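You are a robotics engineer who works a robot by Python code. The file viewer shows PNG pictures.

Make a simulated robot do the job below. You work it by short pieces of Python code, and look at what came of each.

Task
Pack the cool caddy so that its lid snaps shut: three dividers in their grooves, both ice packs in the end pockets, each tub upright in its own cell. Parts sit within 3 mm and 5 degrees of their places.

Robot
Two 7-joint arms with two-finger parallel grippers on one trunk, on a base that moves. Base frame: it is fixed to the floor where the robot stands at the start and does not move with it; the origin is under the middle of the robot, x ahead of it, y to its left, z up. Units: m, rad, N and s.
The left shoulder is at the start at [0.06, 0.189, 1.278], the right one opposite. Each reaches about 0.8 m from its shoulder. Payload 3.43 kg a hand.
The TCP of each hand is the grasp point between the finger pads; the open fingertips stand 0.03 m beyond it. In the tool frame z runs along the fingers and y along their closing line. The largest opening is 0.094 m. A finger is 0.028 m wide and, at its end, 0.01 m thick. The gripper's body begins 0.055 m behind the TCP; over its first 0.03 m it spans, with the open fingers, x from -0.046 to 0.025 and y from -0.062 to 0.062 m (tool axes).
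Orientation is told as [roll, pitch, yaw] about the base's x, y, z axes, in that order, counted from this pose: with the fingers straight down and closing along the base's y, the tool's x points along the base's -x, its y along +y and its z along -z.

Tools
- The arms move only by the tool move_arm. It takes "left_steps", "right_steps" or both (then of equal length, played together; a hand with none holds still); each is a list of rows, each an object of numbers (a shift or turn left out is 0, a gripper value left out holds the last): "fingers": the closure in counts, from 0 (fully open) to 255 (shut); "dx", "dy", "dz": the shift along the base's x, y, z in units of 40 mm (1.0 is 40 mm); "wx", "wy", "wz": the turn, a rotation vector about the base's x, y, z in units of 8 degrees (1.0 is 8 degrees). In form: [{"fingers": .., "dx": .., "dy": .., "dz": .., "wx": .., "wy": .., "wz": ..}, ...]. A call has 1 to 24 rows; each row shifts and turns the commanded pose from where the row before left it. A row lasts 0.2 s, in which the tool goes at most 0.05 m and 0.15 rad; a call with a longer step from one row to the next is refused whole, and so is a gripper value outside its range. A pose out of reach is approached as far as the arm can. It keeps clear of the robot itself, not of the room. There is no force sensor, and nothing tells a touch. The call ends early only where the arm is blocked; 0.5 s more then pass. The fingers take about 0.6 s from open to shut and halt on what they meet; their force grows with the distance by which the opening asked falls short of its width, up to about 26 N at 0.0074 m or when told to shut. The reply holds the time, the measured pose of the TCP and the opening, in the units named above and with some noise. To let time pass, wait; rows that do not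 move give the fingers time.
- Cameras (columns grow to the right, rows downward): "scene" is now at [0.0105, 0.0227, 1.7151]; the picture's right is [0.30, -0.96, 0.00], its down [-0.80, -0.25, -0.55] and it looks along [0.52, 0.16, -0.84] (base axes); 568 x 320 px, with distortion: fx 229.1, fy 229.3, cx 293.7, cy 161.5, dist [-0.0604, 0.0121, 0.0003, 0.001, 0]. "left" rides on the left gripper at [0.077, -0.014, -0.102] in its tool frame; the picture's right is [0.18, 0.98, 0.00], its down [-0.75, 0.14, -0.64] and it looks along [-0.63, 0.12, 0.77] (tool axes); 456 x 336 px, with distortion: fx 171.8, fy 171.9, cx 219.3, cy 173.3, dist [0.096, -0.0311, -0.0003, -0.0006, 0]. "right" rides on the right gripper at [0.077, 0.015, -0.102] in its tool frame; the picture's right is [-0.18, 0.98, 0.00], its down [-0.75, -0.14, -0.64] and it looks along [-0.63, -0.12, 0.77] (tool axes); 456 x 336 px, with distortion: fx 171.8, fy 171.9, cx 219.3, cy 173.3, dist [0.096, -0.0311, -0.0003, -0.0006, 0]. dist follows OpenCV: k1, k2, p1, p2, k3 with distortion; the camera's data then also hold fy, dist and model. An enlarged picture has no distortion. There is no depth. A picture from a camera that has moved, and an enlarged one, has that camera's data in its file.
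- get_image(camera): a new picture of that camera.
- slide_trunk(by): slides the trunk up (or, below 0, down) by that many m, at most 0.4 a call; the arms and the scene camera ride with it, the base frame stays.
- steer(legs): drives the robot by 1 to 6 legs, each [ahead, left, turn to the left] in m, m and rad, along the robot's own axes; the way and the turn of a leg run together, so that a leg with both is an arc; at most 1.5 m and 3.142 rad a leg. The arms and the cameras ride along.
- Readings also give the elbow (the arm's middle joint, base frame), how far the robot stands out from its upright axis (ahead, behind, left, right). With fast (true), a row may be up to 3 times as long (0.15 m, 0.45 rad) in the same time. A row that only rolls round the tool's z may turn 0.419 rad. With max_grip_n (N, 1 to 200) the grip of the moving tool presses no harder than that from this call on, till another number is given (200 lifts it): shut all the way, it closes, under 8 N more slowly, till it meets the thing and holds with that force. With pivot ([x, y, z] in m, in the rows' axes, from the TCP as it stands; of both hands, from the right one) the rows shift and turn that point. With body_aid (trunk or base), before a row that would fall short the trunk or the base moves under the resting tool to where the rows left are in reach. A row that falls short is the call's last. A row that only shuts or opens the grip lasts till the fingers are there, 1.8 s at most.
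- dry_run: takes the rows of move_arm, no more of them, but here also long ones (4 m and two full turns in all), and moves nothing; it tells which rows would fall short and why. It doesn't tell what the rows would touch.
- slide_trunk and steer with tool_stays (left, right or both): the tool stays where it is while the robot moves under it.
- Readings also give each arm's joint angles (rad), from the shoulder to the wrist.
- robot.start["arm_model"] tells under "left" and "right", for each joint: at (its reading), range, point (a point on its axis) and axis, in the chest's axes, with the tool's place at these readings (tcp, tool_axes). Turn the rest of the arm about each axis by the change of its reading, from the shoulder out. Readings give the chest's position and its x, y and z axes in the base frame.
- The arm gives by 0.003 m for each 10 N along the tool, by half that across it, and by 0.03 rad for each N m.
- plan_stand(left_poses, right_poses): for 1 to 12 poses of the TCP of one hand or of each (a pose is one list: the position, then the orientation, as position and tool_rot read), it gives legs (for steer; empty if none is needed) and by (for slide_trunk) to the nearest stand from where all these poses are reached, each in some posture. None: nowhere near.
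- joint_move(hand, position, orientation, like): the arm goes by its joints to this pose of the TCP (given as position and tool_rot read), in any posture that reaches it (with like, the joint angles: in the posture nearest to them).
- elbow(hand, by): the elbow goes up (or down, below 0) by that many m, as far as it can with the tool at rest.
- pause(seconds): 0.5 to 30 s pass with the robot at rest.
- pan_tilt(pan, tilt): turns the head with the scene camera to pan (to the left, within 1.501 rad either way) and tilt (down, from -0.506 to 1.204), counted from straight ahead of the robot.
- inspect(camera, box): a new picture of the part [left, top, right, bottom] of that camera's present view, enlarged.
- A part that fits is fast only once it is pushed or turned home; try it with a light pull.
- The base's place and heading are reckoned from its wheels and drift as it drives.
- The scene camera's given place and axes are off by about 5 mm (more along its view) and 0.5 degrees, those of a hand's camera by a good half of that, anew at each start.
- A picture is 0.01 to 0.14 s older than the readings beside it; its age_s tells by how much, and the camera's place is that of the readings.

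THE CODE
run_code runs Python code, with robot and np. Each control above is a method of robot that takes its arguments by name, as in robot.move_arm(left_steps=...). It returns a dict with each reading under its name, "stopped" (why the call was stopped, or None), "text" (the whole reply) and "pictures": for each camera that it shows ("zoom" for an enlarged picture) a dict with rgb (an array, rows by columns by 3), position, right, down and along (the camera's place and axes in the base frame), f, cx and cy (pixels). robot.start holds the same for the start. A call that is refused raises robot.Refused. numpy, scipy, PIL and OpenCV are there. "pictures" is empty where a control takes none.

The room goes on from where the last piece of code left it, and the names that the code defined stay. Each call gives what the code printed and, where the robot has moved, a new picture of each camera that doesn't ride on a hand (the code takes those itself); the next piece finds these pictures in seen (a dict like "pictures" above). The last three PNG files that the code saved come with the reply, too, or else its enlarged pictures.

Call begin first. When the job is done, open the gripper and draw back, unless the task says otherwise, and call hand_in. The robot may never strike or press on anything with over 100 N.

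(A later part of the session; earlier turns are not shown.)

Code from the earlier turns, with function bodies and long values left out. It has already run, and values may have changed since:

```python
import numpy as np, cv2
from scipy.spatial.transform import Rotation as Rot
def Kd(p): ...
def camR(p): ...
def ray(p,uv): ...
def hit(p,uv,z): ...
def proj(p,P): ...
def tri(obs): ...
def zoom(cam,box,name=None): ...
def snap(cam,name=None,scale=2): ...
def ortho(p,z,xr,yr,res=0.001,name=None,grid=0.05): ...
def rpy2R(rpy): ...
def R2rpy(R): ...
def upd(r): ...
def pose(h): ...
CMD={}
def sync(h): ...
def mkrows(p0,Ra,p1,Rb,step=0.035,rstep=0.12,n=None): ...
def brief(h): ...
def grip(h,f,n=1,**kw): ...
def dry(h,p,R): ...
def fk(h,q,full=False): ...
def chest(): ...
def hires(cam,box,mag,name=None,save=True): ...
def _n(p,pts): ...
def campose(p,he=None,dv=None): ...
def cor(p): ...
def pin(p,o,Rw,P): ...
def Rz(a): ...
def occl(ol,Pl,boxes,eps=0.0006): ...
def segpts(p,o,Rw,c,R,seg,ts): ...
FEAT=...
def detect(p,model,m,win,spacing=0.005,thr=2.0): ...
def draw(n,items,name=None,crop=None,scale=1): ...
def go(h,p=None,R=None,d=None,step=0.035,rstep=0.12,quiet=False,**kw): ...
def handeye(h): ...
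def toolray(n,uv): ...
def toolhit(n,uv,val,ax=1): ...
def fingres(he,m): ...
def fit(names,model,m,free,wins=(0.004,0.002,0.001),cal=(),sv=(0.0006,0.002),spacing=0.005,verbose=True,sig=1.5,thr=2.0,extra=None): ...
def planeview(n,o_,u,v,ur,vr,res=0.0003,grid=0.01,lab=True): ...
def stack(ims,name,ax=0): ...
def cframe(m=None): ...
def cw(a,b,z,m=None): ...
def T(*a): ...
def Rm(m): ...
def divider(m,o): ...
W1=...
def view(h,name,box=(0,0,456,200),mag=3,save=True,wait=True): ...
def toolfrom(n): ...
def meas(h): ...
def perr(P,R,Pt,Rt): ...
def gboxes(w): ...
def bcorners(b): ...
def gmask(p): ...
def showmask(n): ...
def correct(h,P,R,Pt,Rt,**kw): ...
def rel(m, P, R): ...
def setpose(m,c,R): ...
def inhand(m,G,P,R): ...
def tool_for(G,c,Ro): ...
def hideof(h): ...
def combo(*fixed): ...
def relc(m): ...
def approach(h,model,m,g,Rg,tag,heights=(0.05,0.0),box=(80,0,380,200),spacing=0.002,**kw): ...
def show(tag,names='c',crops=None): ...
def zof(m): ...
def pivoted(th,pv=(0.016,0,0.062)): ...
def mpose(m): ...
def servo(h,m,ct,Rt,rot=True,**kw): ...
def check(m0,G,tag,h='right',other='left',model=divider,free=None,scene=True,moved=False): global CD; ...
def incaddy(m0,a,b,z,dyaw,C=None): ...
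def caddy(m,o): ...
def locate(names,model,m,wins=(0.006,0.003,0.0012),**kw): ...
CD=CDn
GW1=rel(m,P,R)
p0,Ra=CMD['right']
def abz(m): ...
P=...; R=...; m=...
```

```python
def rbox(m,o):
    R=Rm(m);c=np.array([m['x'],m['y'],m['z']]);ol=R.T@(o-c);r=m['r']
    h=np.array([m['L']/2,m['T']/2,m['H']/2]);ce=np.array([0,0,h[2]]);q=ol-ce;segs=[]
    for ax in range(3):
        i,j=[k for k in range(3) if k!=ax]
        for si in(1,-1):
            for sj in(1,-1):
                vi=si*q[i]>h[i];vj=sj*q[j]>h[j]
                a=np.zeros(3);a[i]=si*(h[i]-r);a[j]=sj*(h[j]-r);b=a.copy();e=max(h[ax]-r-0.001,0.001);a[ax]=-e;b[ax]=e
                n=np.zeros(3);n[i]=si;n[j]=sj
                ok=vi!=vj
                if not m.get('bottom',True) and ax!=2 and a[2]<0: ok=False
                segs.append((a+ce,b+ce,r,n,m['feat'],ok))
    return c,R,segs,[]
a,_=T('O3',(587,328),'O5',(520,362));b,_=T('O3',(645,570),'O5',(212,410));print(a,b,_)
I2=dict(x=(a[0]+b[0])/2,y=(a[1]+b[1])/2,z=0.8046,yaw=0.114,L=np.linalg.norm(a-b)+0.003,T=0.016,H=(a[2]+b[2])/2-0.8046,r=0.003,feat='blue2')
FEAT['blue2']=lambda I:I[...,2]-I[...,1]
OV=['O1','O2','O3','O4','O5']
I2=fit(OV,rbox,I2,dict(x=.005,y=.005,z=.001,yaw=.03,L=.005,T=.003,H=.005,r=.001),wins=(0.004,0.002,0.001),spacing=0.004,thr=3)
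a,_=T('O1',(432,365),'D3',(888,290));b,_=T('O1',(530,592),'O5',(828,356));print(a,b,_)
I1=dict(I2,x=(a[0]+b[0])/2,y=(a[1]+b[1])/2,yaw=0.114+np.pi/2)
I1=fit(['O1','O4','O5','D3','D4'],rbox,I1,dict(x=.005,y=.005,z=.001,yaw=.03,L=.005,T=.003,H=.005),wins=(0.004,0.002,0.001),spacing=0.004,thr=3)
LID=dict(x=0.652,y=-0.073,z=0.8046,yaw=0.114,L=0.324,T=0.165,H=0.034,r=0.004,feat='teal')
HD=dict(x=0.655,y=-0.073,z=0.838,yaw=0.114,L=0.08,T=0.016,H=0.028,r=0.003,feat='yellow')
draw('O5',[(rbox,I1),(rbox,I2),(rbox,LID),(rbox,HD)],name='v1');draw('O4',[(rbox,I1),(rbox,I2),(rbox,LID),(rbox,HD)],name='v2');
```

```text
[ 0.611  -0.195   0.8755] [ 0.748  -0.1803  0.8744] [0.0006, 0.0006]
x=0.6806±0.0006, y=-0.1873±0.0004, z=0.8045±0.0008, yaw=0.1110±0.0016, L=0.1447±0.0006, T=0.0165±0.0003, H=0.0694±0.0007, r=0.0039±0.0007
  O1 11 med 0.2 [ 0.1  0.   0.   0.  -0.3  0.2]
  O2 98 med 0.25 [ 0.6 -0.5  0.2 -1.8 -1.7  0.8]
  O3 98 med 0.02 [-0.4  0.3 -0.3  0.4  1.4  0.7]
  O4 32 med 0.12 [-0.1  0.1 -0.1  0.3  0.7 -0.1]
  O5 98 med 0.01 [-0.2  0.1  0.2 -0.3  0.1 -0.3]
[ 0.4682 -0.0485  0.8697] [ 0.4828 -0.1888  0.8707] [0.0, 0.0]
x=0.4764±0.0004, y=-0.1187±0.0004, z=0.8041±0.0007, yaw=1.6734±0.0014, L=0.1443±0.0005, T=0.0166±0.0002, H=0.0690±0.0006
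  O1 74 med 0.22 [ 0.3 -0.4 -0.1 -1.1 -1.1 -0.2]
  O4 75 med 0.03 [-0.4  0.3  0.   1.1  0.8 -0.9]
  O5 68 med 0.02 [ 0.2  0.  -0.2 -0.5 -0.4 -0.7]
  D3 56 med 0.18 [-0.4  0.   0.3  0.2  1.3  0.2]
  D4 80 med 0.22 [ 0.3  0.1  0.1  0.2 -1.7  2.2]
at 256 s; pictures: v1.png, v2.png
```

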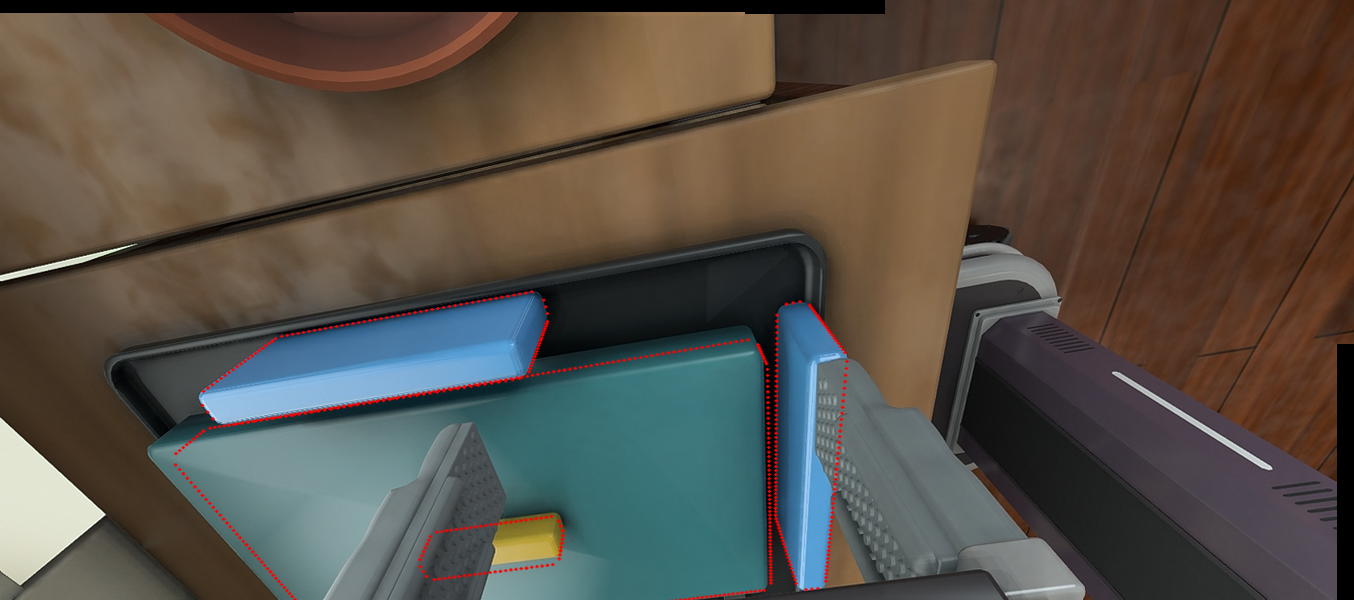

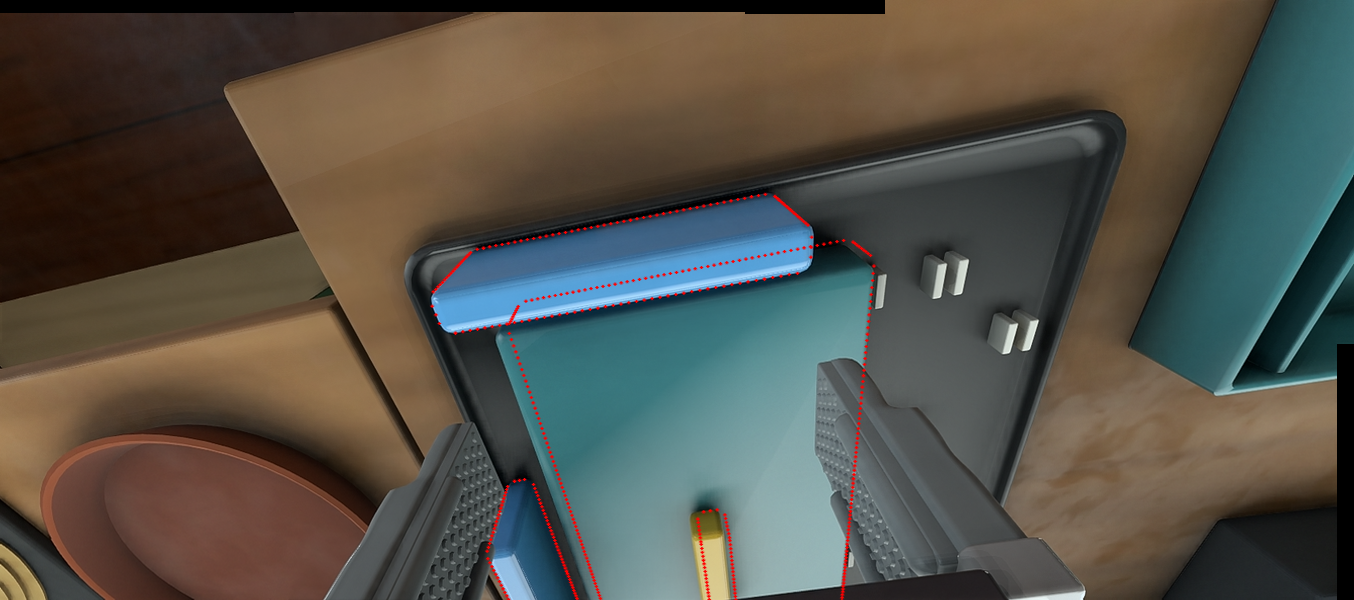

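```python
LID.update(x=0.656,y=-0.076,L=0.333,T=0.172)
LID=fit(['O1','O2','O3','O4','O5','S5'],rbox,dict(LID,bottom=False),dict(x=.005,y=.005,yaw=.03,L=.005,T=.005,H=.005,r=.001),wins=(0.005,0.002,0.001),spacing=0.006,thr=3,sv=None)
HD.update(x=LID['x'],y=LID['y'],z=LID['z']+LID['H'])
HD=fit(['O1','O2','O3','O4','O5','S5'],rbox,dict(HD,bottom=False),dict(x=.005,y=.005,yaw=.03,L=.005,T=.005,H=.005,r=.001),wins=(0.004,0.002,0.001),spacing=0.003,thr=3,sv=None)
go('left',[0.41,0.63,1.0],Rz(-1.3)@rpy2R([0,-0.3,0]))
go('right',[0.60,-0.19,0.98],[0,0,0.6],quiet=True)
grip('right',155)
gI2=np.array([I2['x'],I2['y'],I2['z']+0.0692-0.015+0.03]);Rg=rpy2R([0,0,I2['yaw']])
go('right',gI2+[0,0,0.07],Rg,quiet=True)
P,R=approach('right',rbox,I2,gI2,Rg,'P',heights=(0.04,0.02),thr=3)
```

```text
x=0.6577±0.0001, y=-0.0765±0.0000, yaw=0.1126±0.0005, L=0.3300±0.0003, T=0.1719±0.0002, H=0.0362±0.0005, r=0.0049±0.0007
  O1 93 med 0.27 [ 0.3 -0.4 -0.1 -1.1 -1.1 -0.2]
  O2 94 med 0.23 [ 0.6 -0.5  0.2 -1.8 -1.7  0.8]
  O3 77 med 0.25 [-0.4  0.3 -0.3  0.4  1.4  0.7]
  O4 43 med 0.25 [-0.4  0.3  0.   1.1  0.8 -0.9]
  O5 49 med 0.48 [ 0.2  0.  -0.2 -0.5 -0.4 -0.7]
  S5 83 med 0.25 [-0.2 -0.2  0.  -0.2 -0.4  1.3]
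x=0.6578±0.0002, y=-0.0765±0.0000, yaw=0.1131±0.0018, L=0.0898±0.0005, T=0.0180±0.0001, H=0.0227±0.0004, r=0.0039±0.0006
  O1 17 med 0.19 [ 0.3 -0.4 -0.1 -1.1 -1.1 -0.2]
  O2 36 med 0.52 [ 0.6 -0.5  0.2 -1.8 -1.7  0.8]
  O3 14 med 0.03 [-0.4  0.3 -0.3  0.4  1.4  0.7]
  O4 32 med 0.25 [-0.4  0.3  0.   1.1  0.8 -0.9]
  O5 14 med 0.27 [ 0.2  0.  -0.2 -0.5 -0.4 -0.7]
  S5 56 med 0.12 [-0.2 -0.2  0.  -0.2 -0.4  1.3]
left p=[0.4125 0.6303 1.0003] rpy=[-0.001 -0.304 -1.299] w=0.0011 q=[0.801, 0.693, 0.36, 1.655, 0.396, 0.663, -2.574] err [2.5 0.3 0.3] [-0.004 -0.     0.001]
right width 0.0371 None
_d=0.0000±1.0000
  P0 198 med 0.25 [ 1.1  0.6 -0.5 -1.5 -3.1 -0.4]
at 0.04 (array([-2.6,  0.2, -2.6]), array([ 1.9, -6.7,  4.7]))
right p=[ 0.6805 -0.188   0.9094] rpy=[0.004 0.006 0.116] w=0.0371 q=[0.49, 1.176, 0.295, 0.969, 0.003, 0.707, -0.478] err [-2.7 -0.5 -1.9] [ 0.005 -0.     0.01 ]
_d=0.0000±1.0000
  P1 195 med 0.24 [ 0.6  1.2 -0.7 -0.4 -1.6  0.9]
at 0.02 (array([-0.1, -1.3, -0.4]), array([1.8, 3.3, 4.7]))
at 265 s; pictures: scene, v.png
```

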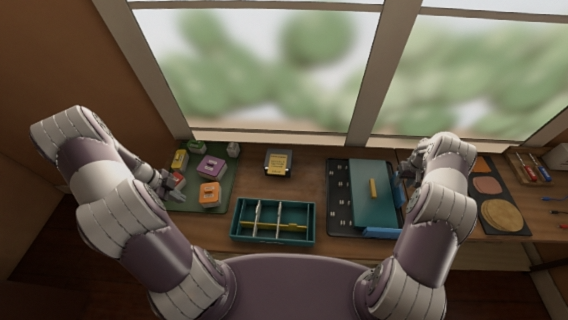

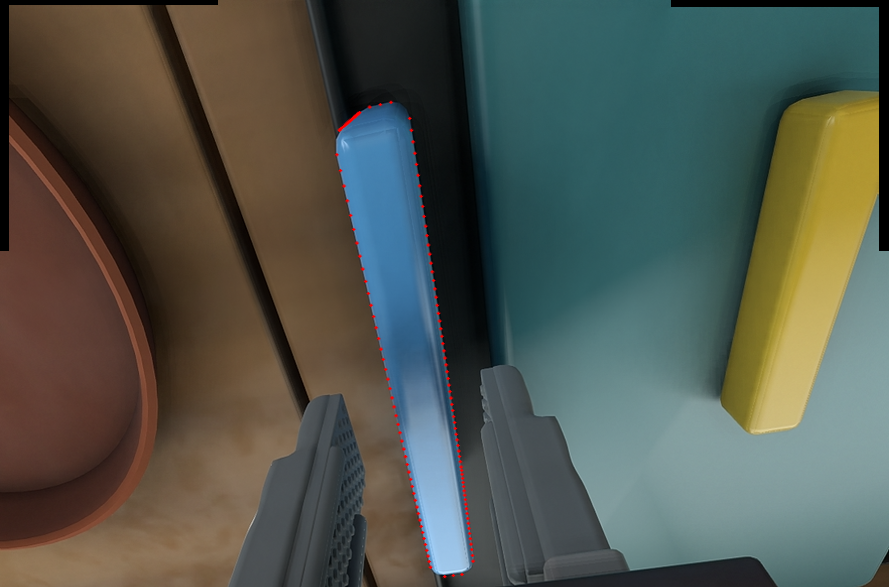

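```python
correct('right',P,R,gI2+[0,0,0.02],R,step=0.005,quiet=True);go('right',d=[0,0,-0.02],step=0.007)
grip('right',255)
view('right','P2',box=(80,0,380,200),save=False);locate(['P2'],rbox,I2,spacing=0.002,thr=3,wins=(0.003,0.001))
P,R=toolfrom('P2');G=rel(I2,P,R);print(G)
GI2=(G[0]*[1,0,1],np.diag([-1.,1,-1]))
go('right',d=[0,0,0.02],step=0.007,quiet=True)
go('right',d=[-0.015,0.005,0.075],step=0.02,quiet=True)
CD['pb']=0.1444
Pt,Rt=tool_for(GI2,cw(0,CD['pb'],CD['H']+0.012),Rz(CD['yaw']))
go('right',[0.53,0.15,0.99],Rt,quiet=True,step=0.03)
go('right',[Pt[0],Pt[1],0.985],Rt,quiet=True,step=0.03)
go('right',Pt,Rt,step=0.012)
FEAT['blue3']=lambda I:I[...,2]-I[...,1]
m,P,R=check(I2,GI2,'Q1',model=rbox,moved=True)
for k in 'ab':draw('Q1'+k,[(rbox,m),(caddy,CD)],name='v'+k)
```

```text
right p=[ 0.6825 -0.187   0.8898] rpy=[0.004 0.006 0.116] w=0.0371 q=[0.489, 1.239, 0.284, 0.922, 0.003, 0.7, -0.476] err [-0.8 -0.8 -1.9] [ 0.005 -0.     0.01 ]
right width 0.0166 None
_d=0.0000±1.0000
  P2 104 med 0.48 [-0.1  0.5 -1.1 -3.8 -0.4  0.7]
(array([0.0004, 0.0002, 0.0834]), array([[-1.    , -0.0052,  0.007 ],
       [-0.0052,  1.    ,  0.0004],
       [-0.007 ,  0.0004, -1.    ]]))
right p=[0.4343 0.4482 0.9491] rpy=[ 0.    -0.001  0.115] w=0.0166 q=[-0.972, 1.063, 0.312, 1.023, -0.002, 0.74, 0.99] err [-2.3  0.3 -2.2] [ 0.    -0.001  0.005]
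caddy [0.4516 0.3037 0.1072]
pred a=-1.8 b=145.6 z=68.6 mm; dyaw=7.3 pitch=-2.1 roll=0.8 mrad tool-cmd (array([-2.2,  0.4, -1.9]), array([ 1.1, -2. ,  4.8]))
fit  a=-1.8 b=145.8 z=66.7 mm; dyaw=4.3 pitch=-5.0 roll=8.0 mrad
at 278 s; pictures: scene, va.png, vb.png
```

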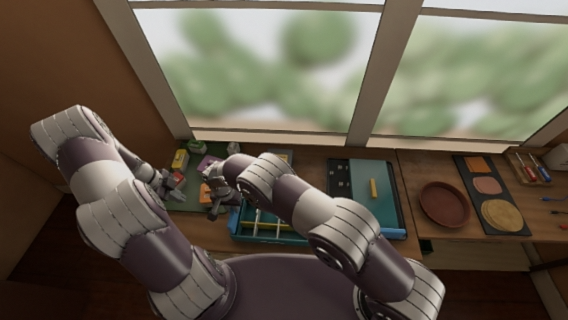

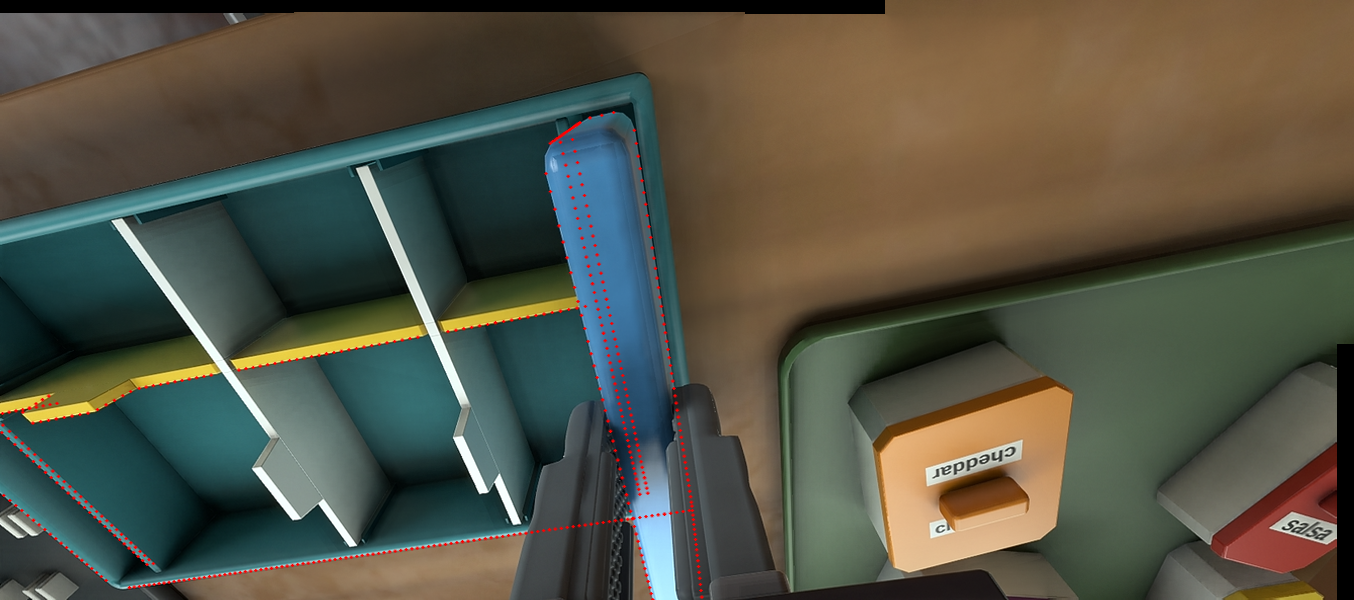

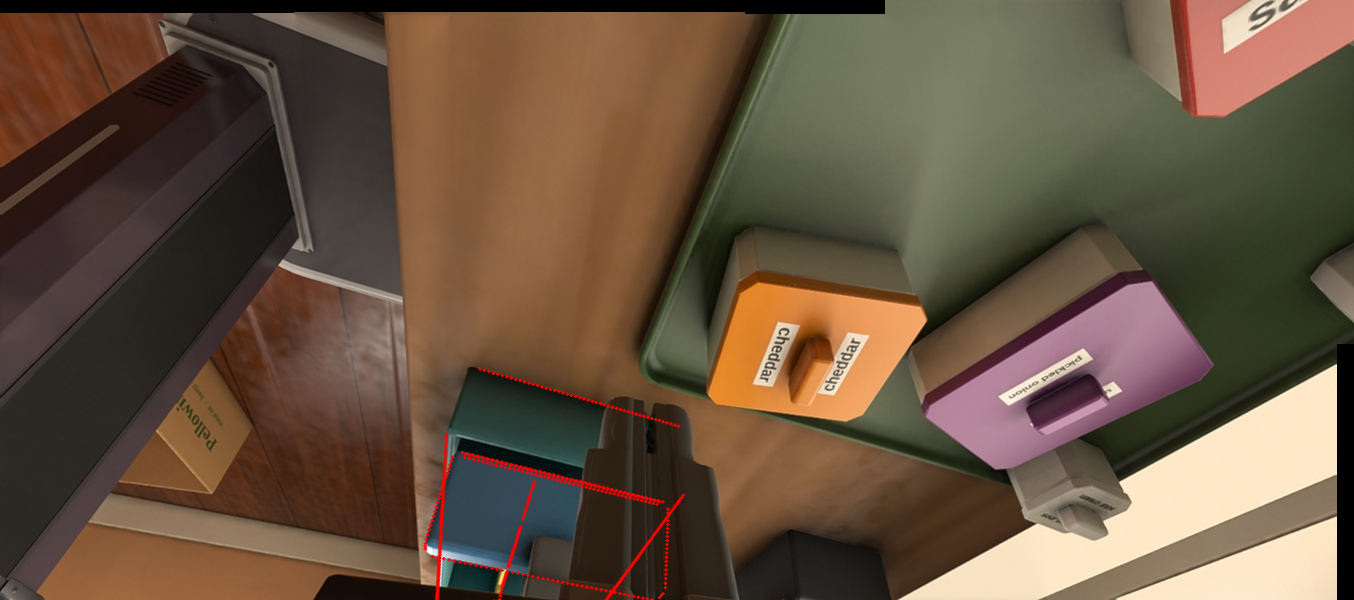

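```python
CD.update(x=0.4519,y=0.3042,yaw=0.1092)
def lower(m0,G,m,ab,zs,tag,h='right',steps=None,tol=0.002,gain=0.8,clip=0.003,zfloor=0.0078,**kw):
    for i,zt in enumerate(zs):
        e=np.array([ab[0],ab[1],zt])-abz(m);c,ea,eb,ez=cframe()
        lat=gain*np.clip(e[0],-clip,clip)*ea+gain*np.clip(e[1],-clip,clip)*eb
        if np.linalg.norm(lat)>0.0008: go(h,d=lat,step=0.002,quiet=True);lat=0*lat
        go(h,d=lat+e[2]*ez,step=0.0025 if steps is None else steps[i],quiet=True)
        m,P,R=check(m0,G,tag,h=h,**kw)
        if abs(m['pitch'])>0.03 or abs(m['roll'])>0.03 or zof(m)>max(zt,zfloor)+tol: print('NOT FOLLOWING');return m,P,R,False
    return m,P,R,True
GI2=rel(m,P,R)
p0,Ra=CMD['right'];go('right',p0,Rz(-0.004)@Ra,quiet=True)
m,P,R,ok=lower(I2,GI2,m,(0,CD['pb']),(0.0615,0.052,0.035,0.010),'Q2',model=rbox,steps=(.003,.002,.004,.004))
show('Q2','ac')
```

```text
pred a=0.4 b=144.5 z=62.0 mm; dyaw=3.6 pitch=-5.2 roll=8.2 mrad tool-cmd (array([-1.4,  0.3, -1.5]), array([ 1.3, -2.2, 10.1]))
fit  a=0.4 b=144.7 z=61.7 mm; dyaw=4.0 pitch=-4.7 roll=12.6 mrad
pred a=0.0 b=144.5 z=51.9 mm; dyaw=3.7 pitch=-4.7 roll=7.0 mrad tool-cmd (array([-1.4,  0.7, -1.9]), array([ 0. , -1.8, 10.1]))
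fit  a=-0.1 b=144.8 z=53.9 mm; dyaw=4.8 pitch=-3.8 roll=6.1 mrad
pred a=-0.8 b=144.7 z=33.3 mm; dyaw=3.7 pitch=-5.7 roll=7.7 mrad tool-cmd (array([-2.5,  1. , -1.5]), array([ 0.8, -2.7, 10.1]))
fit  a=-0.9 b=144.8 z=32.6 mm; dyaw=4.5 pitch=-3.3 roll=11.9 mrad
pred a=0.3 b=143.2 z=10.9 mm; dyaw=4.7 pitch=-6.8 roll=7.9 mrad tool-cmd (array([-2. , -0.1, -1.4]), array([ 1.2, -3.9, 11.2]))
fit  a=0.3 b=143.1 z=8.8 mm; dyaw=5.2 pitch=-4.3 roll=10.8 mrad
at 286 s; pictures: scene, v.png
```

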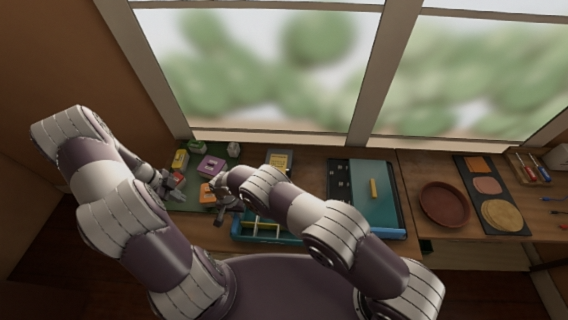

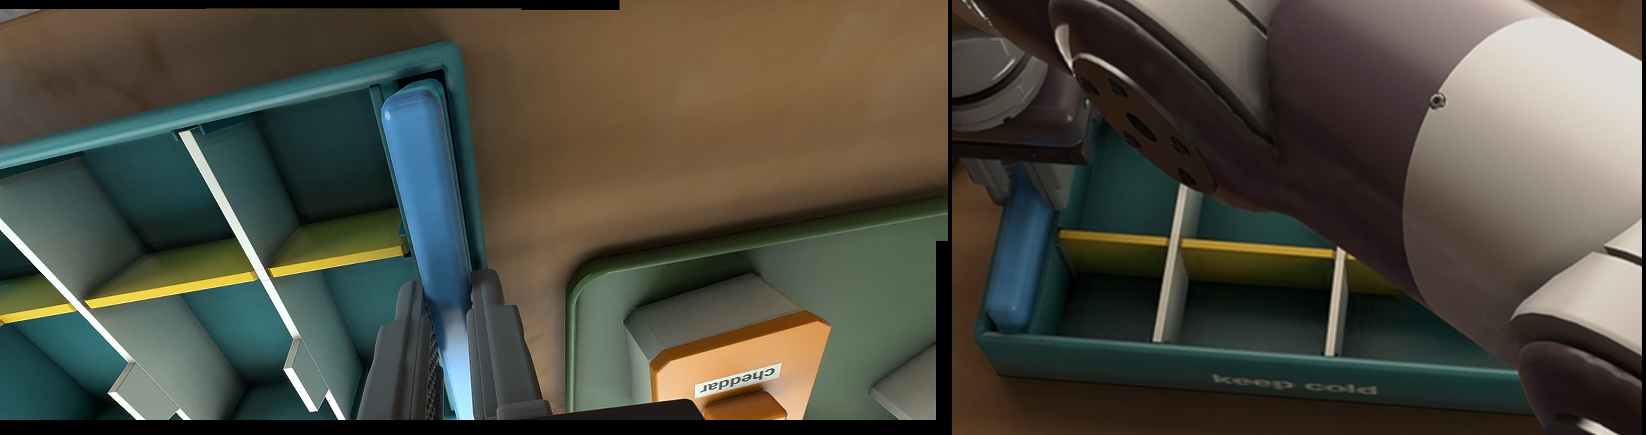

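```python
c,ea,eb,ez=cframe()
go('right',d=0.0006*eb+[0,0,-0.003],step=0.001)
go('right',d=[0,0,-0.0015],step=0.001)
grip('right',165)
go('right',d=[0,0,0.08],step=0.02,quiet=True)
go('right',[0.44,0.40,0.98],quiet=True)
view('right','Q3a',save=False);p=view('left','Q3b',save=False);p['hide']=hideof('right')
CD=fit(['Q3a','Q3b'],caddy,CD,dict(x=.001,y=.001,yaw=.003),wins=(0.005,0.002,0.001))
I2s=fit(['Q3a','Q3b'],rbox,dict(m,bottom=False,z=CD['z0']+0.0078),dict(x=.002,y=.002,z=.003,yaw=.01,pitch=.005,roll=.01),wins=(0.002,0.001),sv=None,spacing=0.003);print(relc(I2s))
draw('Q3a',[(rbox,I2s)],name='v');
```

```text
right p=[0.435  0.4476 0.8913] rpy=[ 0.    -0.001  0.115] w=0.0166 q=[-0.967, 1.229, 0.302, 0.913, 0.0, 0.695, 0.984] err [-3.7  0.6 -0.6] [ 0.    -0.001  0.009]
right p=[0.4354 0.4477 0.8911] rpy=[-0.001  0.     0.117] w=0.0166 q=[-0.967, 1.234, 0.3, 0.909, 0.002, 0.698, 0.979] err [-3.3  0.7  0.7] [-0.001 -0.     0.011]
right width 0.0336 None
x=0.4518±0.0005, y=0.3032±0.0005, yaw=0.1087±0.0016
  Q3a 223 med 0.24 [ 0.3  0.4 -0.2  0.5  0.7  0.1]
  Q3b 79 med 0.01 [-0.2 -0.   0.2 -0.9  0.6 -0.3]
x=0.4361±0.0002, y=0.4476±0.0006, z=0.8045±0.0003, yaw=0.1130±0.0028, pitch=-0.0028±0.0039, roll=0.0106±0.0091
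  Q3a 53 med 0.01 [ 0.3  0.4 -0.2  0.5  0.7  0.1]
  Q3b 30 med 0.05 [-0.2 -0.   0.2 -0.9  0.6 -0.3]
a=0.1 b=145.2 z=7.2 mm; dyaw=4.3 pitch=-2.8 roll=10.6 mrad
at 291 s; pictures: scene, v.png
```

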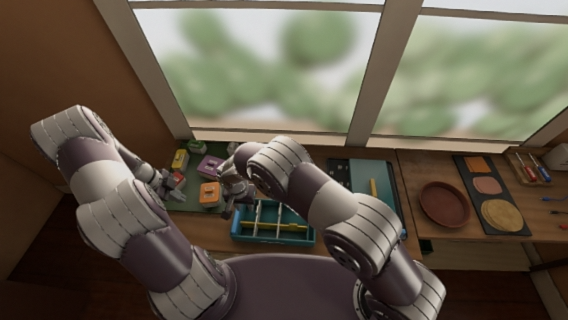

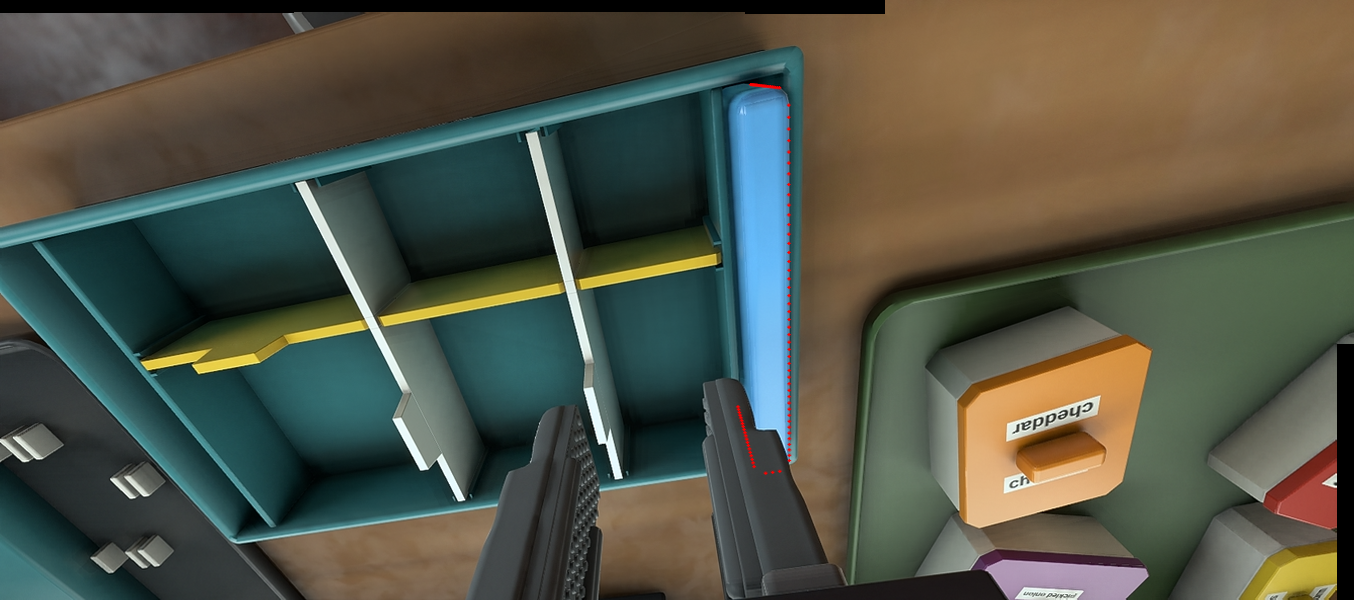

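```python
CD.update(x=0.4519,y=0.3038,yaw=0.109)
go('right',[0.50,0.10,0.99],[0,0,-0.7],quiet=True)
r=upd(robot.slide_trunk(by=-0.09,tool_stays='both'));print(r['text']);sync('left');sync('right')
grip('right',155)
gI1=np.array([I1['x'],I1['y'],0.8045+0.0692-0.015+0.03]);Rg=rpy2R([0,0,I1['yaw']-np.pi])
go('right',gI1+[0,0,0.08],Rg)
P,R=approach('right',rbox,I1,gI1,Rg,'P',heights=(0.04,0.02),thr=3)
```

```text
time: 296.2
left_position: [0.4117, 0.6294, 1.0023]
left_tool_rot: [0.001, -0.304, -1.299]
left_gripper_width: 0.0011
left_joint angles: [0.799, 0.466, 0.374, 1.662, 0.319, 0.853, -2.468]
left_elbow: [0.2784, 0.5377, 1.393]
right_position: [0.4998, 0.0994, 0.9886]
right_tool_rot: [-0.001, -0.004, -0.695]
right_gripper_width: 0.0336
right_joint angles: [-0.222, 0.166, 0.595, 1.911, -0.007, 0.469, 1.052]
right_elbow: [0.3534, 0.0478, 1.4189]
trunk travel left (down, up): [-0.739, 0.251]
robot x, y, heading: [0.1204, 0.169, 0.136]
stands out: [0.42, 0.261, 0.548, 0.266]
chest position: [0.1196, 0.1712, 1.1726]
chest axes: [[0.9914, 0.1307, -0.0011], [-0.1307, 0.9914, -0.001], [0.001, 0.0011, 1.0]]
head pan, tilt: [0.052, 0.948]
right width 0.0365 None
right p=[ 0.4761 -0.1203  0.9678] rpy=[ 0.005  0.004 -1.464] w=0.0365 q=[0.522, 0.154, 0.654, 1.96, 0.019, 0.372, 1.056] err [-0.3 -1.6 -0.9] [ 0.005 -0.005  0.004]
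_d=0.0000±1.0000
  P0 198 med 0.25 [ 0.8 -0.6 -0.8 -1.8  1.9 -0.9]
at 0.04 (array([ 0.2,  0.4, -0.5]), array([-1.1, -0.4,  1. ]))
right p=[ 0.4749 -0.1186  0.9089] rpy=[ 0.002  0.002 -1.464] w=0.0365 q=[0.517, 0.304, 0.745, 1.883, 0.016, 0.208, 1.063] err [-1.3  0.5 -0.3] [ 0.001 -0.002  0.005]
_d=0.0000±1.0000
  P1 198 med 0.25 [ 1.4 -0.4 -1.6 -1.   1.8 -2.8]
at 0.02 (array([-0.1, -0.6, -0. ]), array([ 1. , -1. ,  1.7]))
at 302 s; pictures: scene, v.png
```

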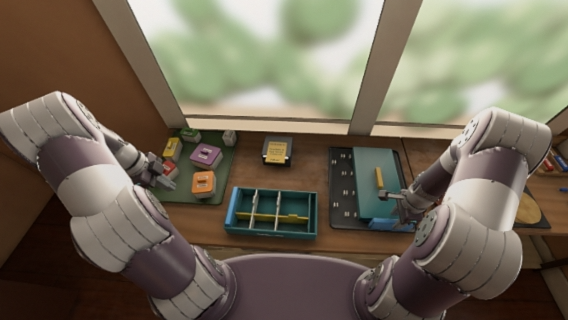

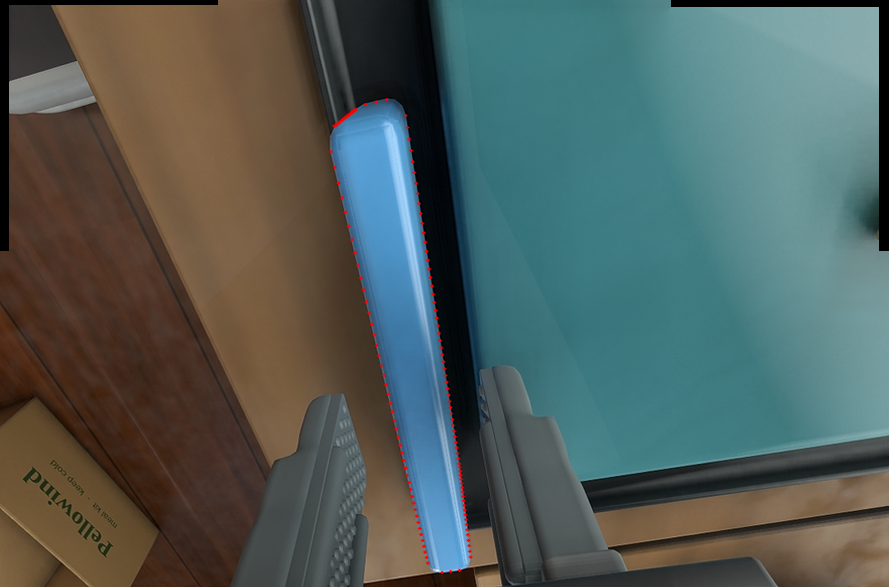

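```python
go('right',d=[0,0,-0.02],step=0.007)
grip('right',255)
view('right','P2',box=(80,0,380,200),save=False);locate(['P2'],rbox,I1,spacing=0.002,thr=3,wins=(0.003,0.001))
P,R=toolfrom('P2');G=rel(I1,P,R);print(G)
GI1=(G[0]*[1,0,1],np.diag([-1.,1,-1]))
go('right',d=[0,0,0.02],step=0.007,quiet=True)
go('right',d=[0.0,0.0,0.08],step=0.02,quiet=True)
Pt,Rt=tool_for(GI1,cw(0,-CD['pb'],CD['H']+0.012),Rz(CD['yaw']))
go('right',[0.51,0.02,0.99],[0,0,-0.6],quiet=True,step=0.03)
go('right',[Pt[0],Pt[1],0.985],Rt,quiet=True,step=0.03)
go('right',Pt,Rt,step=0.012)
go('left',[0.42,0.50,1.0],Rz(-1.3)@rpy2R([0,-0.1,0]),quiet=True)
go('left',[0.45,0.37,1.0],Rz(-1.1)@rpy2R([0,-0.15,0]))
m,P,R=check(I1,GI1,'Q1',model=rbox,moved=True)
for k in 'ab':draw('Q1'+k,[(rbox,m),(caddy,CD)],name='v'+k)
```

```text
right p=[ 0.4754 -0.1194  0.8892] rpy=[ 0.002  0.002 -1.464] w=0.0365 q=[0.518, 0.361, 0.77, 1.847, 0.019, 0.162, 1.059] err [-0.8 -0.3  0. ] [ 0.001 -0.002  0.005]
right width 0.0163 None
_d=0.0000±1.0000
  P2 104 med 0.49 [ 1.  -0.7 -1.2 -1.1  3.3  0.6]
(array([0.0013, 0.0004, 0.0827]), array([[ 1.    ,  0.0015, -0.0007],
       [ 0.0015, -1.    , -0.0018],
       [-0.0007,  0.0018, -1.    ]]))
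right p=[0.4685 0.1613 0.9515] rpy=[0.007 0.006 0.109] w=0.0163 q=[-0.438, 0.246, 0.651, 1.878, 0.021, 0.367, 0.44] err [-0.4  0.9  1. ] [ 0.006  0.007 -0.   ]
left p=[0.4511 0.3698 1.0001] rpy=[-0.005 -0.142 -1.106] w=0.0011 q=[-0.023, 0.147, 0.485, 2.094, 0.363, 0.391, -1.546] err [ 1.1 -0.2  0.1] [ 0.005  0.008 -0.007]
caddy [0.4517 0.3037 0.1096]
pred a=-1.0 b=-143.6 z=71.0 mm; dyaw=1.8 pitch=6.9 roll=6.9 mrad tool-cmd (array([-0.6,  0. ,  0.4]), array([6.1, 7.6, 2.4]))
fit  a=-1.2 b=-143.0 z=69.5 mm; dyaw=0.8 pitch=10.1 roll=18.3 mrad
at 315 s; pictures: scene, va.png, vb.png
```

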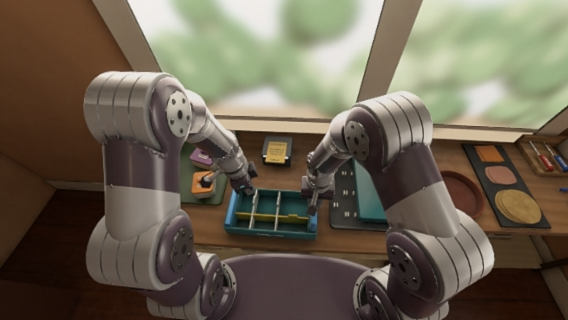

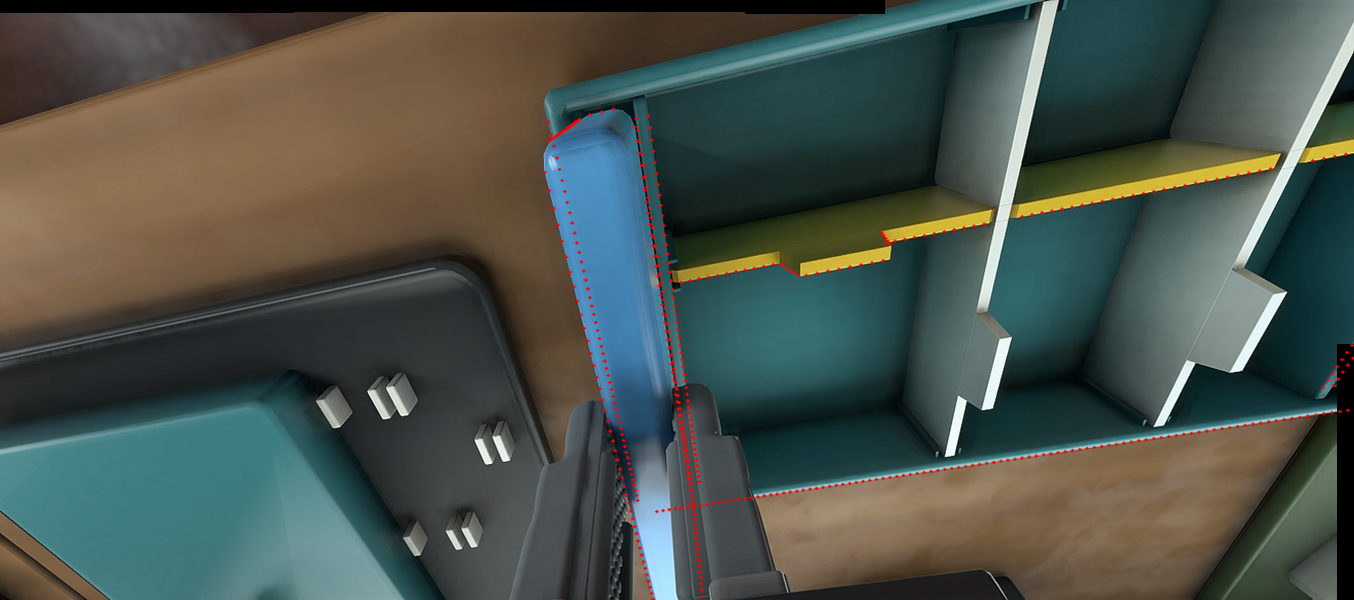

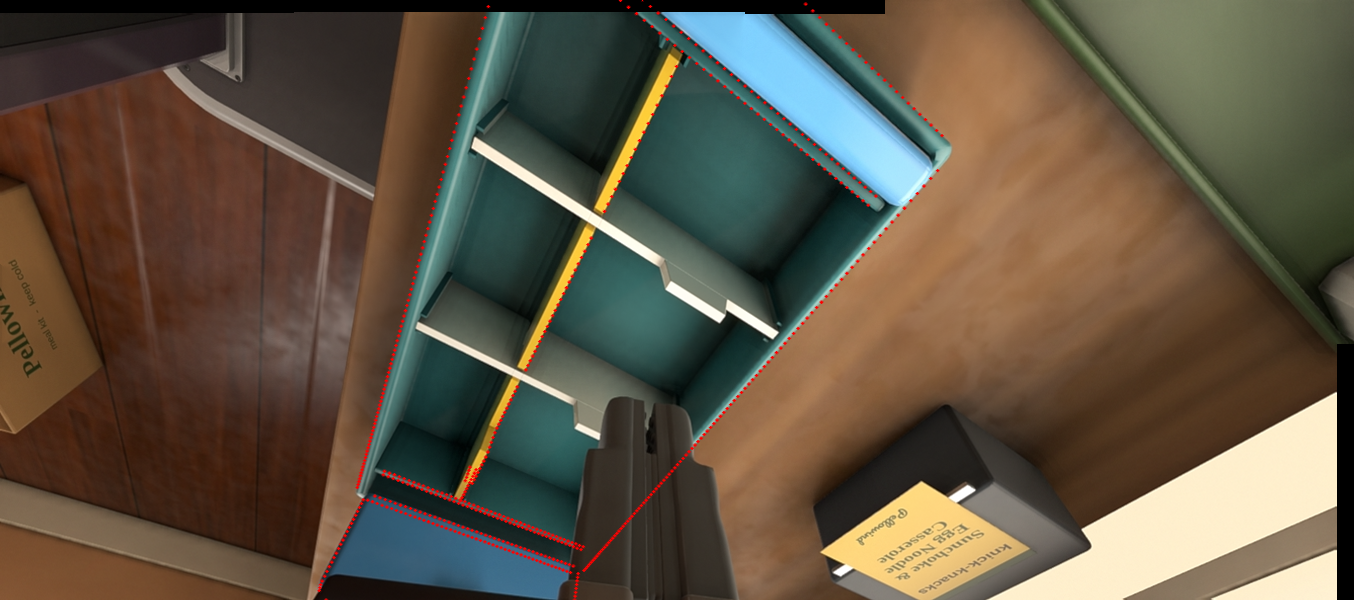

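```python
GI1=rel(m,P,R)
p0,Ra=CMD['right'];go('right',p0,Rot.from_rotvec([-0.006,-0.006,0]).as_matrix()@Ra,quiet=True)
m,P,R=check(I1,GI1,'Q2',model=rbox)
m,P,R,ok=lower(I1,GI1,m,(0,-CD['pb']),(0.0615,0.052,0.035,0.010),'Q2',model=rbox,steps=(.003,.002,.004,.004))
show('Q2','ac')
```

```text
pred a=-0.8 b=-144.1 z=69.4 mm; dyaw=-0.7 pitch=-1.2 roll=6.8 mrad tool-cmd (array([-1.2, -0.2,  0.3]), array([1.9, 1.1, 1. ]))
fit  a=-0.9 b=-144.1 z=69.2 mm; dyaw=-0.7 pitch=-0.2 roll=8.7 mrad
pred a=-0.5 b=-144.7 z=61.2 mm; dyaw=-0.7 pitch=0.1 roll=7.2 mrad tool-cmd (array([-1.4, -0.6, -0.2]), array([2.1, 2.5, 0.9]))
fit  a=-0.5 b=-144.7 z=61.1 mm; dyaw=-0.6 pitch=0.6 roll=8.6 mrad
pred a=0.3 b=-143.8 z=54.0 mm; dyaw=-0.3 pitch=-1.0 roll=8.2 mrad tool-cmd (array([-1.2,  0.1,  1.7]), array([3.3, 1.5, 1.3]))
fit  a=0.2 b=-143.8 z=54.5 mm; dyaw=0.1 pitch=-0.2 roll=7.7 mrad
NOT FOLLOWING
at 320 s; pictures: scene, v.png
```

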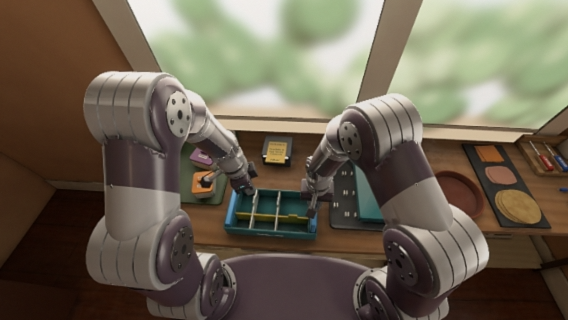

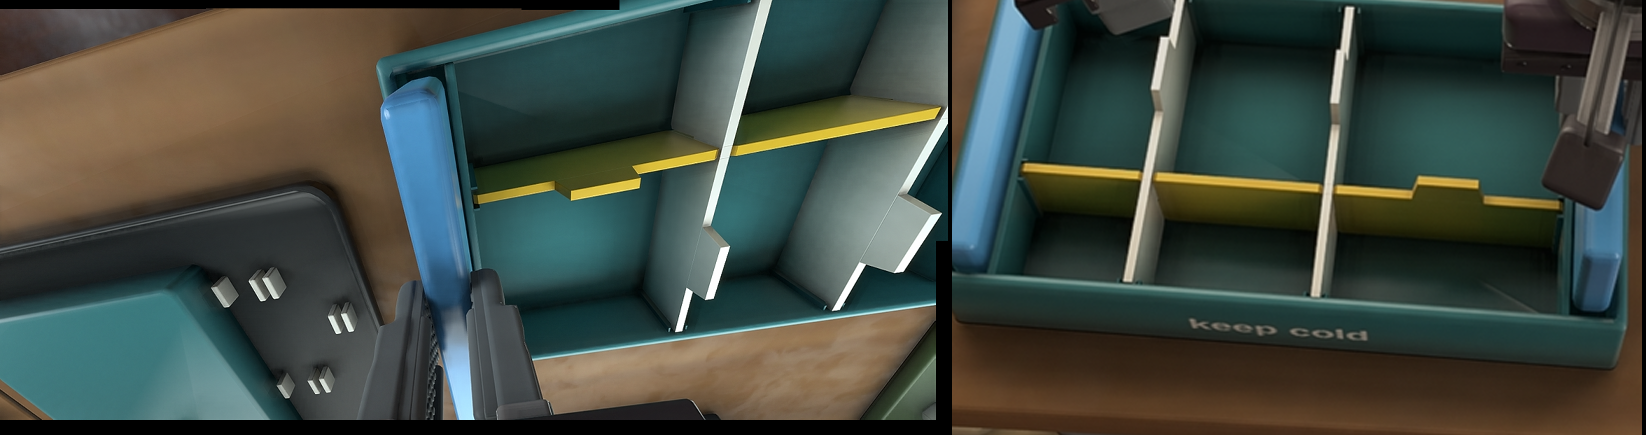

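```python
print(brief('right'),CMD['right'][0],perr(*meas('right'),*CMD['right']))
c,ea,eb,ez=cframe()
go('right',d=[0,0,0.003],step=0.002)
go('right',d=-0.0008*eb,step=0.002)
go('right',d=[0,0,-0.006],step=0.001)
m,P,R=check(I1,GI1,'Q2',model=rbox);print(perr(*meas('right'),*CMD['right']))
draw('Q2a',[(caddy,CD)],name='v',crop=(450,50,850,450),scale=2);
```

```text
right p=[0.4702 0.1612 0.9354] rpy=[-0.002 -0.004  0.11 ] w=0.0163 q=[-0.445, 0.286, 0.672, 1.859, -0.012, 0.323, 0.476] [0.47   0.1605 0.9337] (array([-0.9,  0.8,  1.8]), array([4.6, 1.9, 1.1]))
right p=[0.4684 0.1626 0.9371] rpy=[-0.002 -0.004  0.11 ] w=0.0163 q=[-0.445, 0.281, 0.67, 1.861, -0.012, 0.326, 0.476] err [-1.6  2.1  0.4] [0.004 0.002 0.001]
right p=[0.4702 0.1606 0.9372] rpy=[-0.002 -0.004  0.11 ] w=0.0163 q=[-0.442, 0.283, 0.67, 1.859, -0.012, 0.326, 0.473] err [0.1 0.9 0.5] [0.004 0.002 0.001]
right p=[0.4678 0.1602 0.9307] rpy=[-0.002 -0.004  0.11 ] w=0.0163 q=[-0.44, 0.297, 0.677, 1.852, -0.012, 0.311, 0.473] err [-2.3  0.5  0. ] [0.004 0.002 0.001]
pred a=0.9 b=-144.8 z=49.7 mm; dyaw=-0.1 pitch=0.1 roll=8.6 mrad tool-cmd (array([-0.5, -0.1,  0.4]), array([3.5, 2.6, 1.5]))
fit  a=0.8 b=-144.8 z=51.3 mm; dyaw=0.6 pitch=0.4 roll=5.4 mrad
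(array([-1. ,  0.7,  0.4]), array([4.8, 1.5, 0.6]))
at 324 s; pictures: scene, v.png
```

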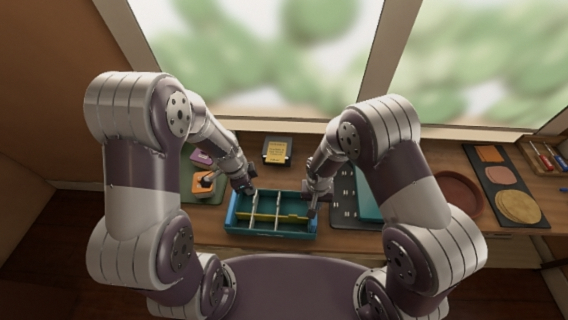

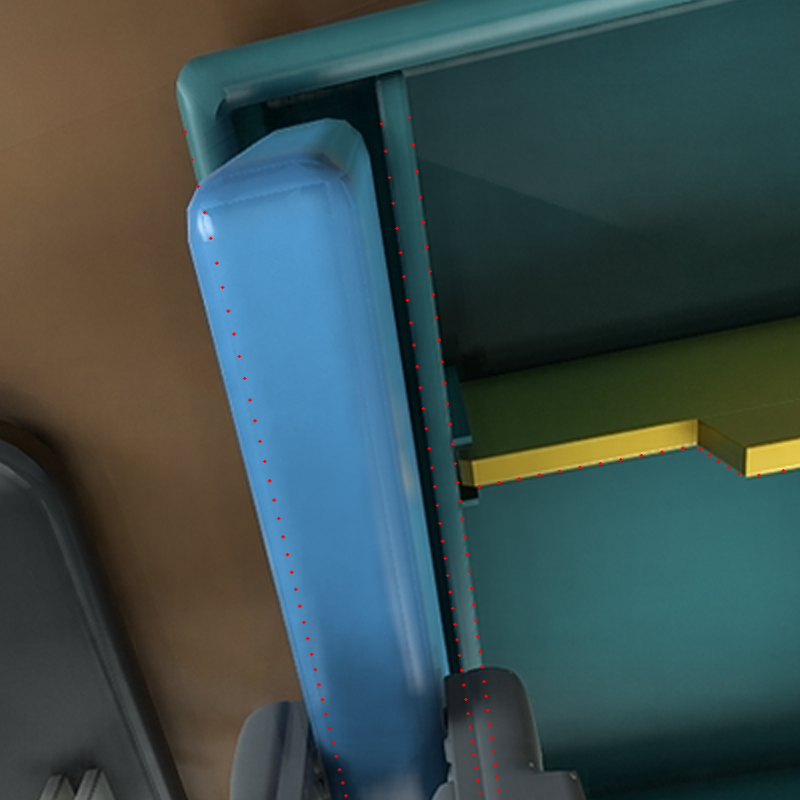

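```python
m=inhand(I1,GI1,P,R)
m,P,R,ok=lower(I1,GI1,m,(0,-0.1446),(0.035,0.012),'Q2',model=rbox,steps=(.003,.004),tol=0.003)
if ok:
    m=inhand(I1,GI1,P,R)
    go('right',d=[0,0,0.0078-zof(m)],step=0.001)
    go('right',d=[0,0,-0.002],step=0.001);print(perr(*meas('right'),*CMD['right']))
show('Q2','ac')
```

```text
pred a=0.9 b=-145.0 z=35.1 mm; dyaw=0.1 pitch=0.6 roll=9.5 mrad tool-cmd (array([ 0.4, -0.5,  0.5]), array([4.4, 3.3, 1.7]))
fit  a=1.0 b=-145.1 z=35.0 mm; dyaw=1.3 pitch=-0.2 roll=8.7 mrad
pred a=-0.8 b=-144.4 z=12.3 mm; dyaw=-0.2 pitch=0.3 roll=7.2 mrad tool-cmd (array([-0.6, -0.2,  0.6]), array([2.1, 2.7, 1.4]))
fit  a=-0.5 b=-144.9 z=12.1 mm; dyaw=1.1 pitch=-4.8 roll=-0.1 mrad
right p=[0.4672 0.1596 0.8896] rpy=[-0.002  0.     0.112] w=0.0163 q=[-0.445, 0.407, 0.728, 1.789, -0.019, 0.216, 0.483] err [-1.3 -0.5  1. ] [0.004 0.006 0.003]
right p=[0.4673 0.1595 0.8895] rpy=[-0.001 -0.002  0.11 ] w=0.0163 q=[-0.442, 0.408, 0.728, 1.789, 0.0, 0.215, 0.461] err [-1.2 -0.6  2.9] [0.005 0.004 0.001]
(array([-1.2, -0.7,  2.9]), array([4.8, 4.9, 1.5]))
at 331 s; pictures: scene, v.png
```

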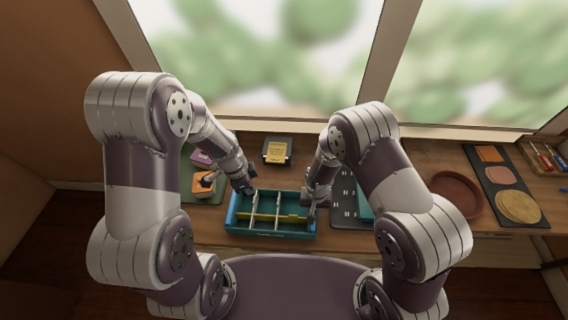

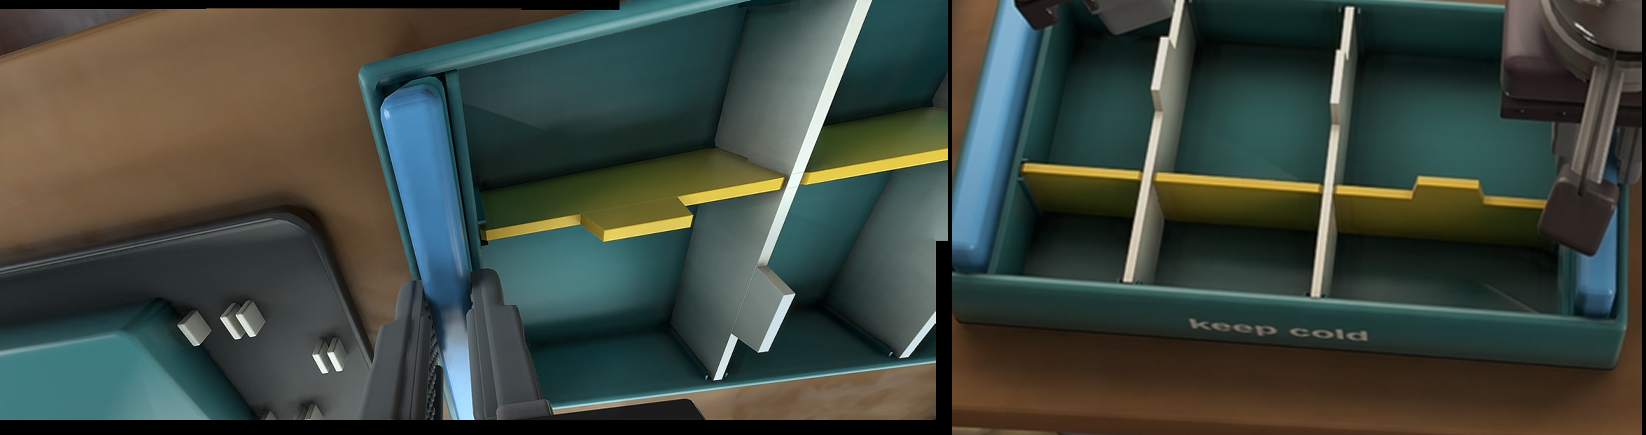

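```python
go('right',d=[0,0,0.002],step=0.001,quiet=True)
grip('right',165)
go('right',d=[0,0,0.08],step=0.02,quiet=True)
go('right',[0.48,0.11,0.98],quiet=True)
view('right','Q3a',save=False);p=view('left','Q3b',save=False);p['hide']=hideof('right')
CD=fit(['Q3a','Q3b'],caddy,CD,dict(x=.001,y=.001,yaw=.003),wins=(0.005,0.002,0.001))
I1s=fit(['Q3a','Q3b'],rbox,dict(m,bottom=False,z=CD['z0']+0.0078),dict(x=.002,y=.002,z=.003,yaw=.01,pitch=.005,roll=.01),wins=(0.002,0.001),sv=None,spacing=0.003);print(relc(I1s))
go('right',[0.44,-0.18,1.02],[0,0,0.13],quiet=True)
go('left',[0.47,0.55,1.0],[0,0,0.13],quiet=True);grip('left',0);view('left','T1')
upd(robot.pan_tilt(pan=1.45,tilt=0.9));snap('scene','s2')
upd(robot.pan_tilt(pan=0.3,tilt=0.95));
```

```text
right width 0.0331 None
x=0.4512±0.0005, y=0.3038±0.0004, yaw=0.1090±0.0013
  Q3a 131 med 0.11 [ 0.4 -0.2 -0.4 -0.1 -0.  -0.5]
  Q3b 215 med 0.25 [-0.2  0.1  1.2 -1.8 -0.6 -0.3]
x=0.4659±0.0002, y=0.1602±0.0006, z=0.8055±0.0002, yaw=0.1101±0.0023, pitch=-0.0005±0.0033, roll=0.0069±0.0095
  Q3a 60 med 0.01 [ 0.4 -0.2 -0.4 -0.1 -0.  -0.5]
  Q3b 36 med 0.04 [-0.2  0.1  1.2 -1.8 -0.6 -0.3]
a=-0.9 b=-144.3 z=8.2 mm; dyaw=1.2 pitch=-0.5 roll=6.9 mrad
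left width 0.0938 None
at 345 s; pictures: scene, T1.png, s2.png
```

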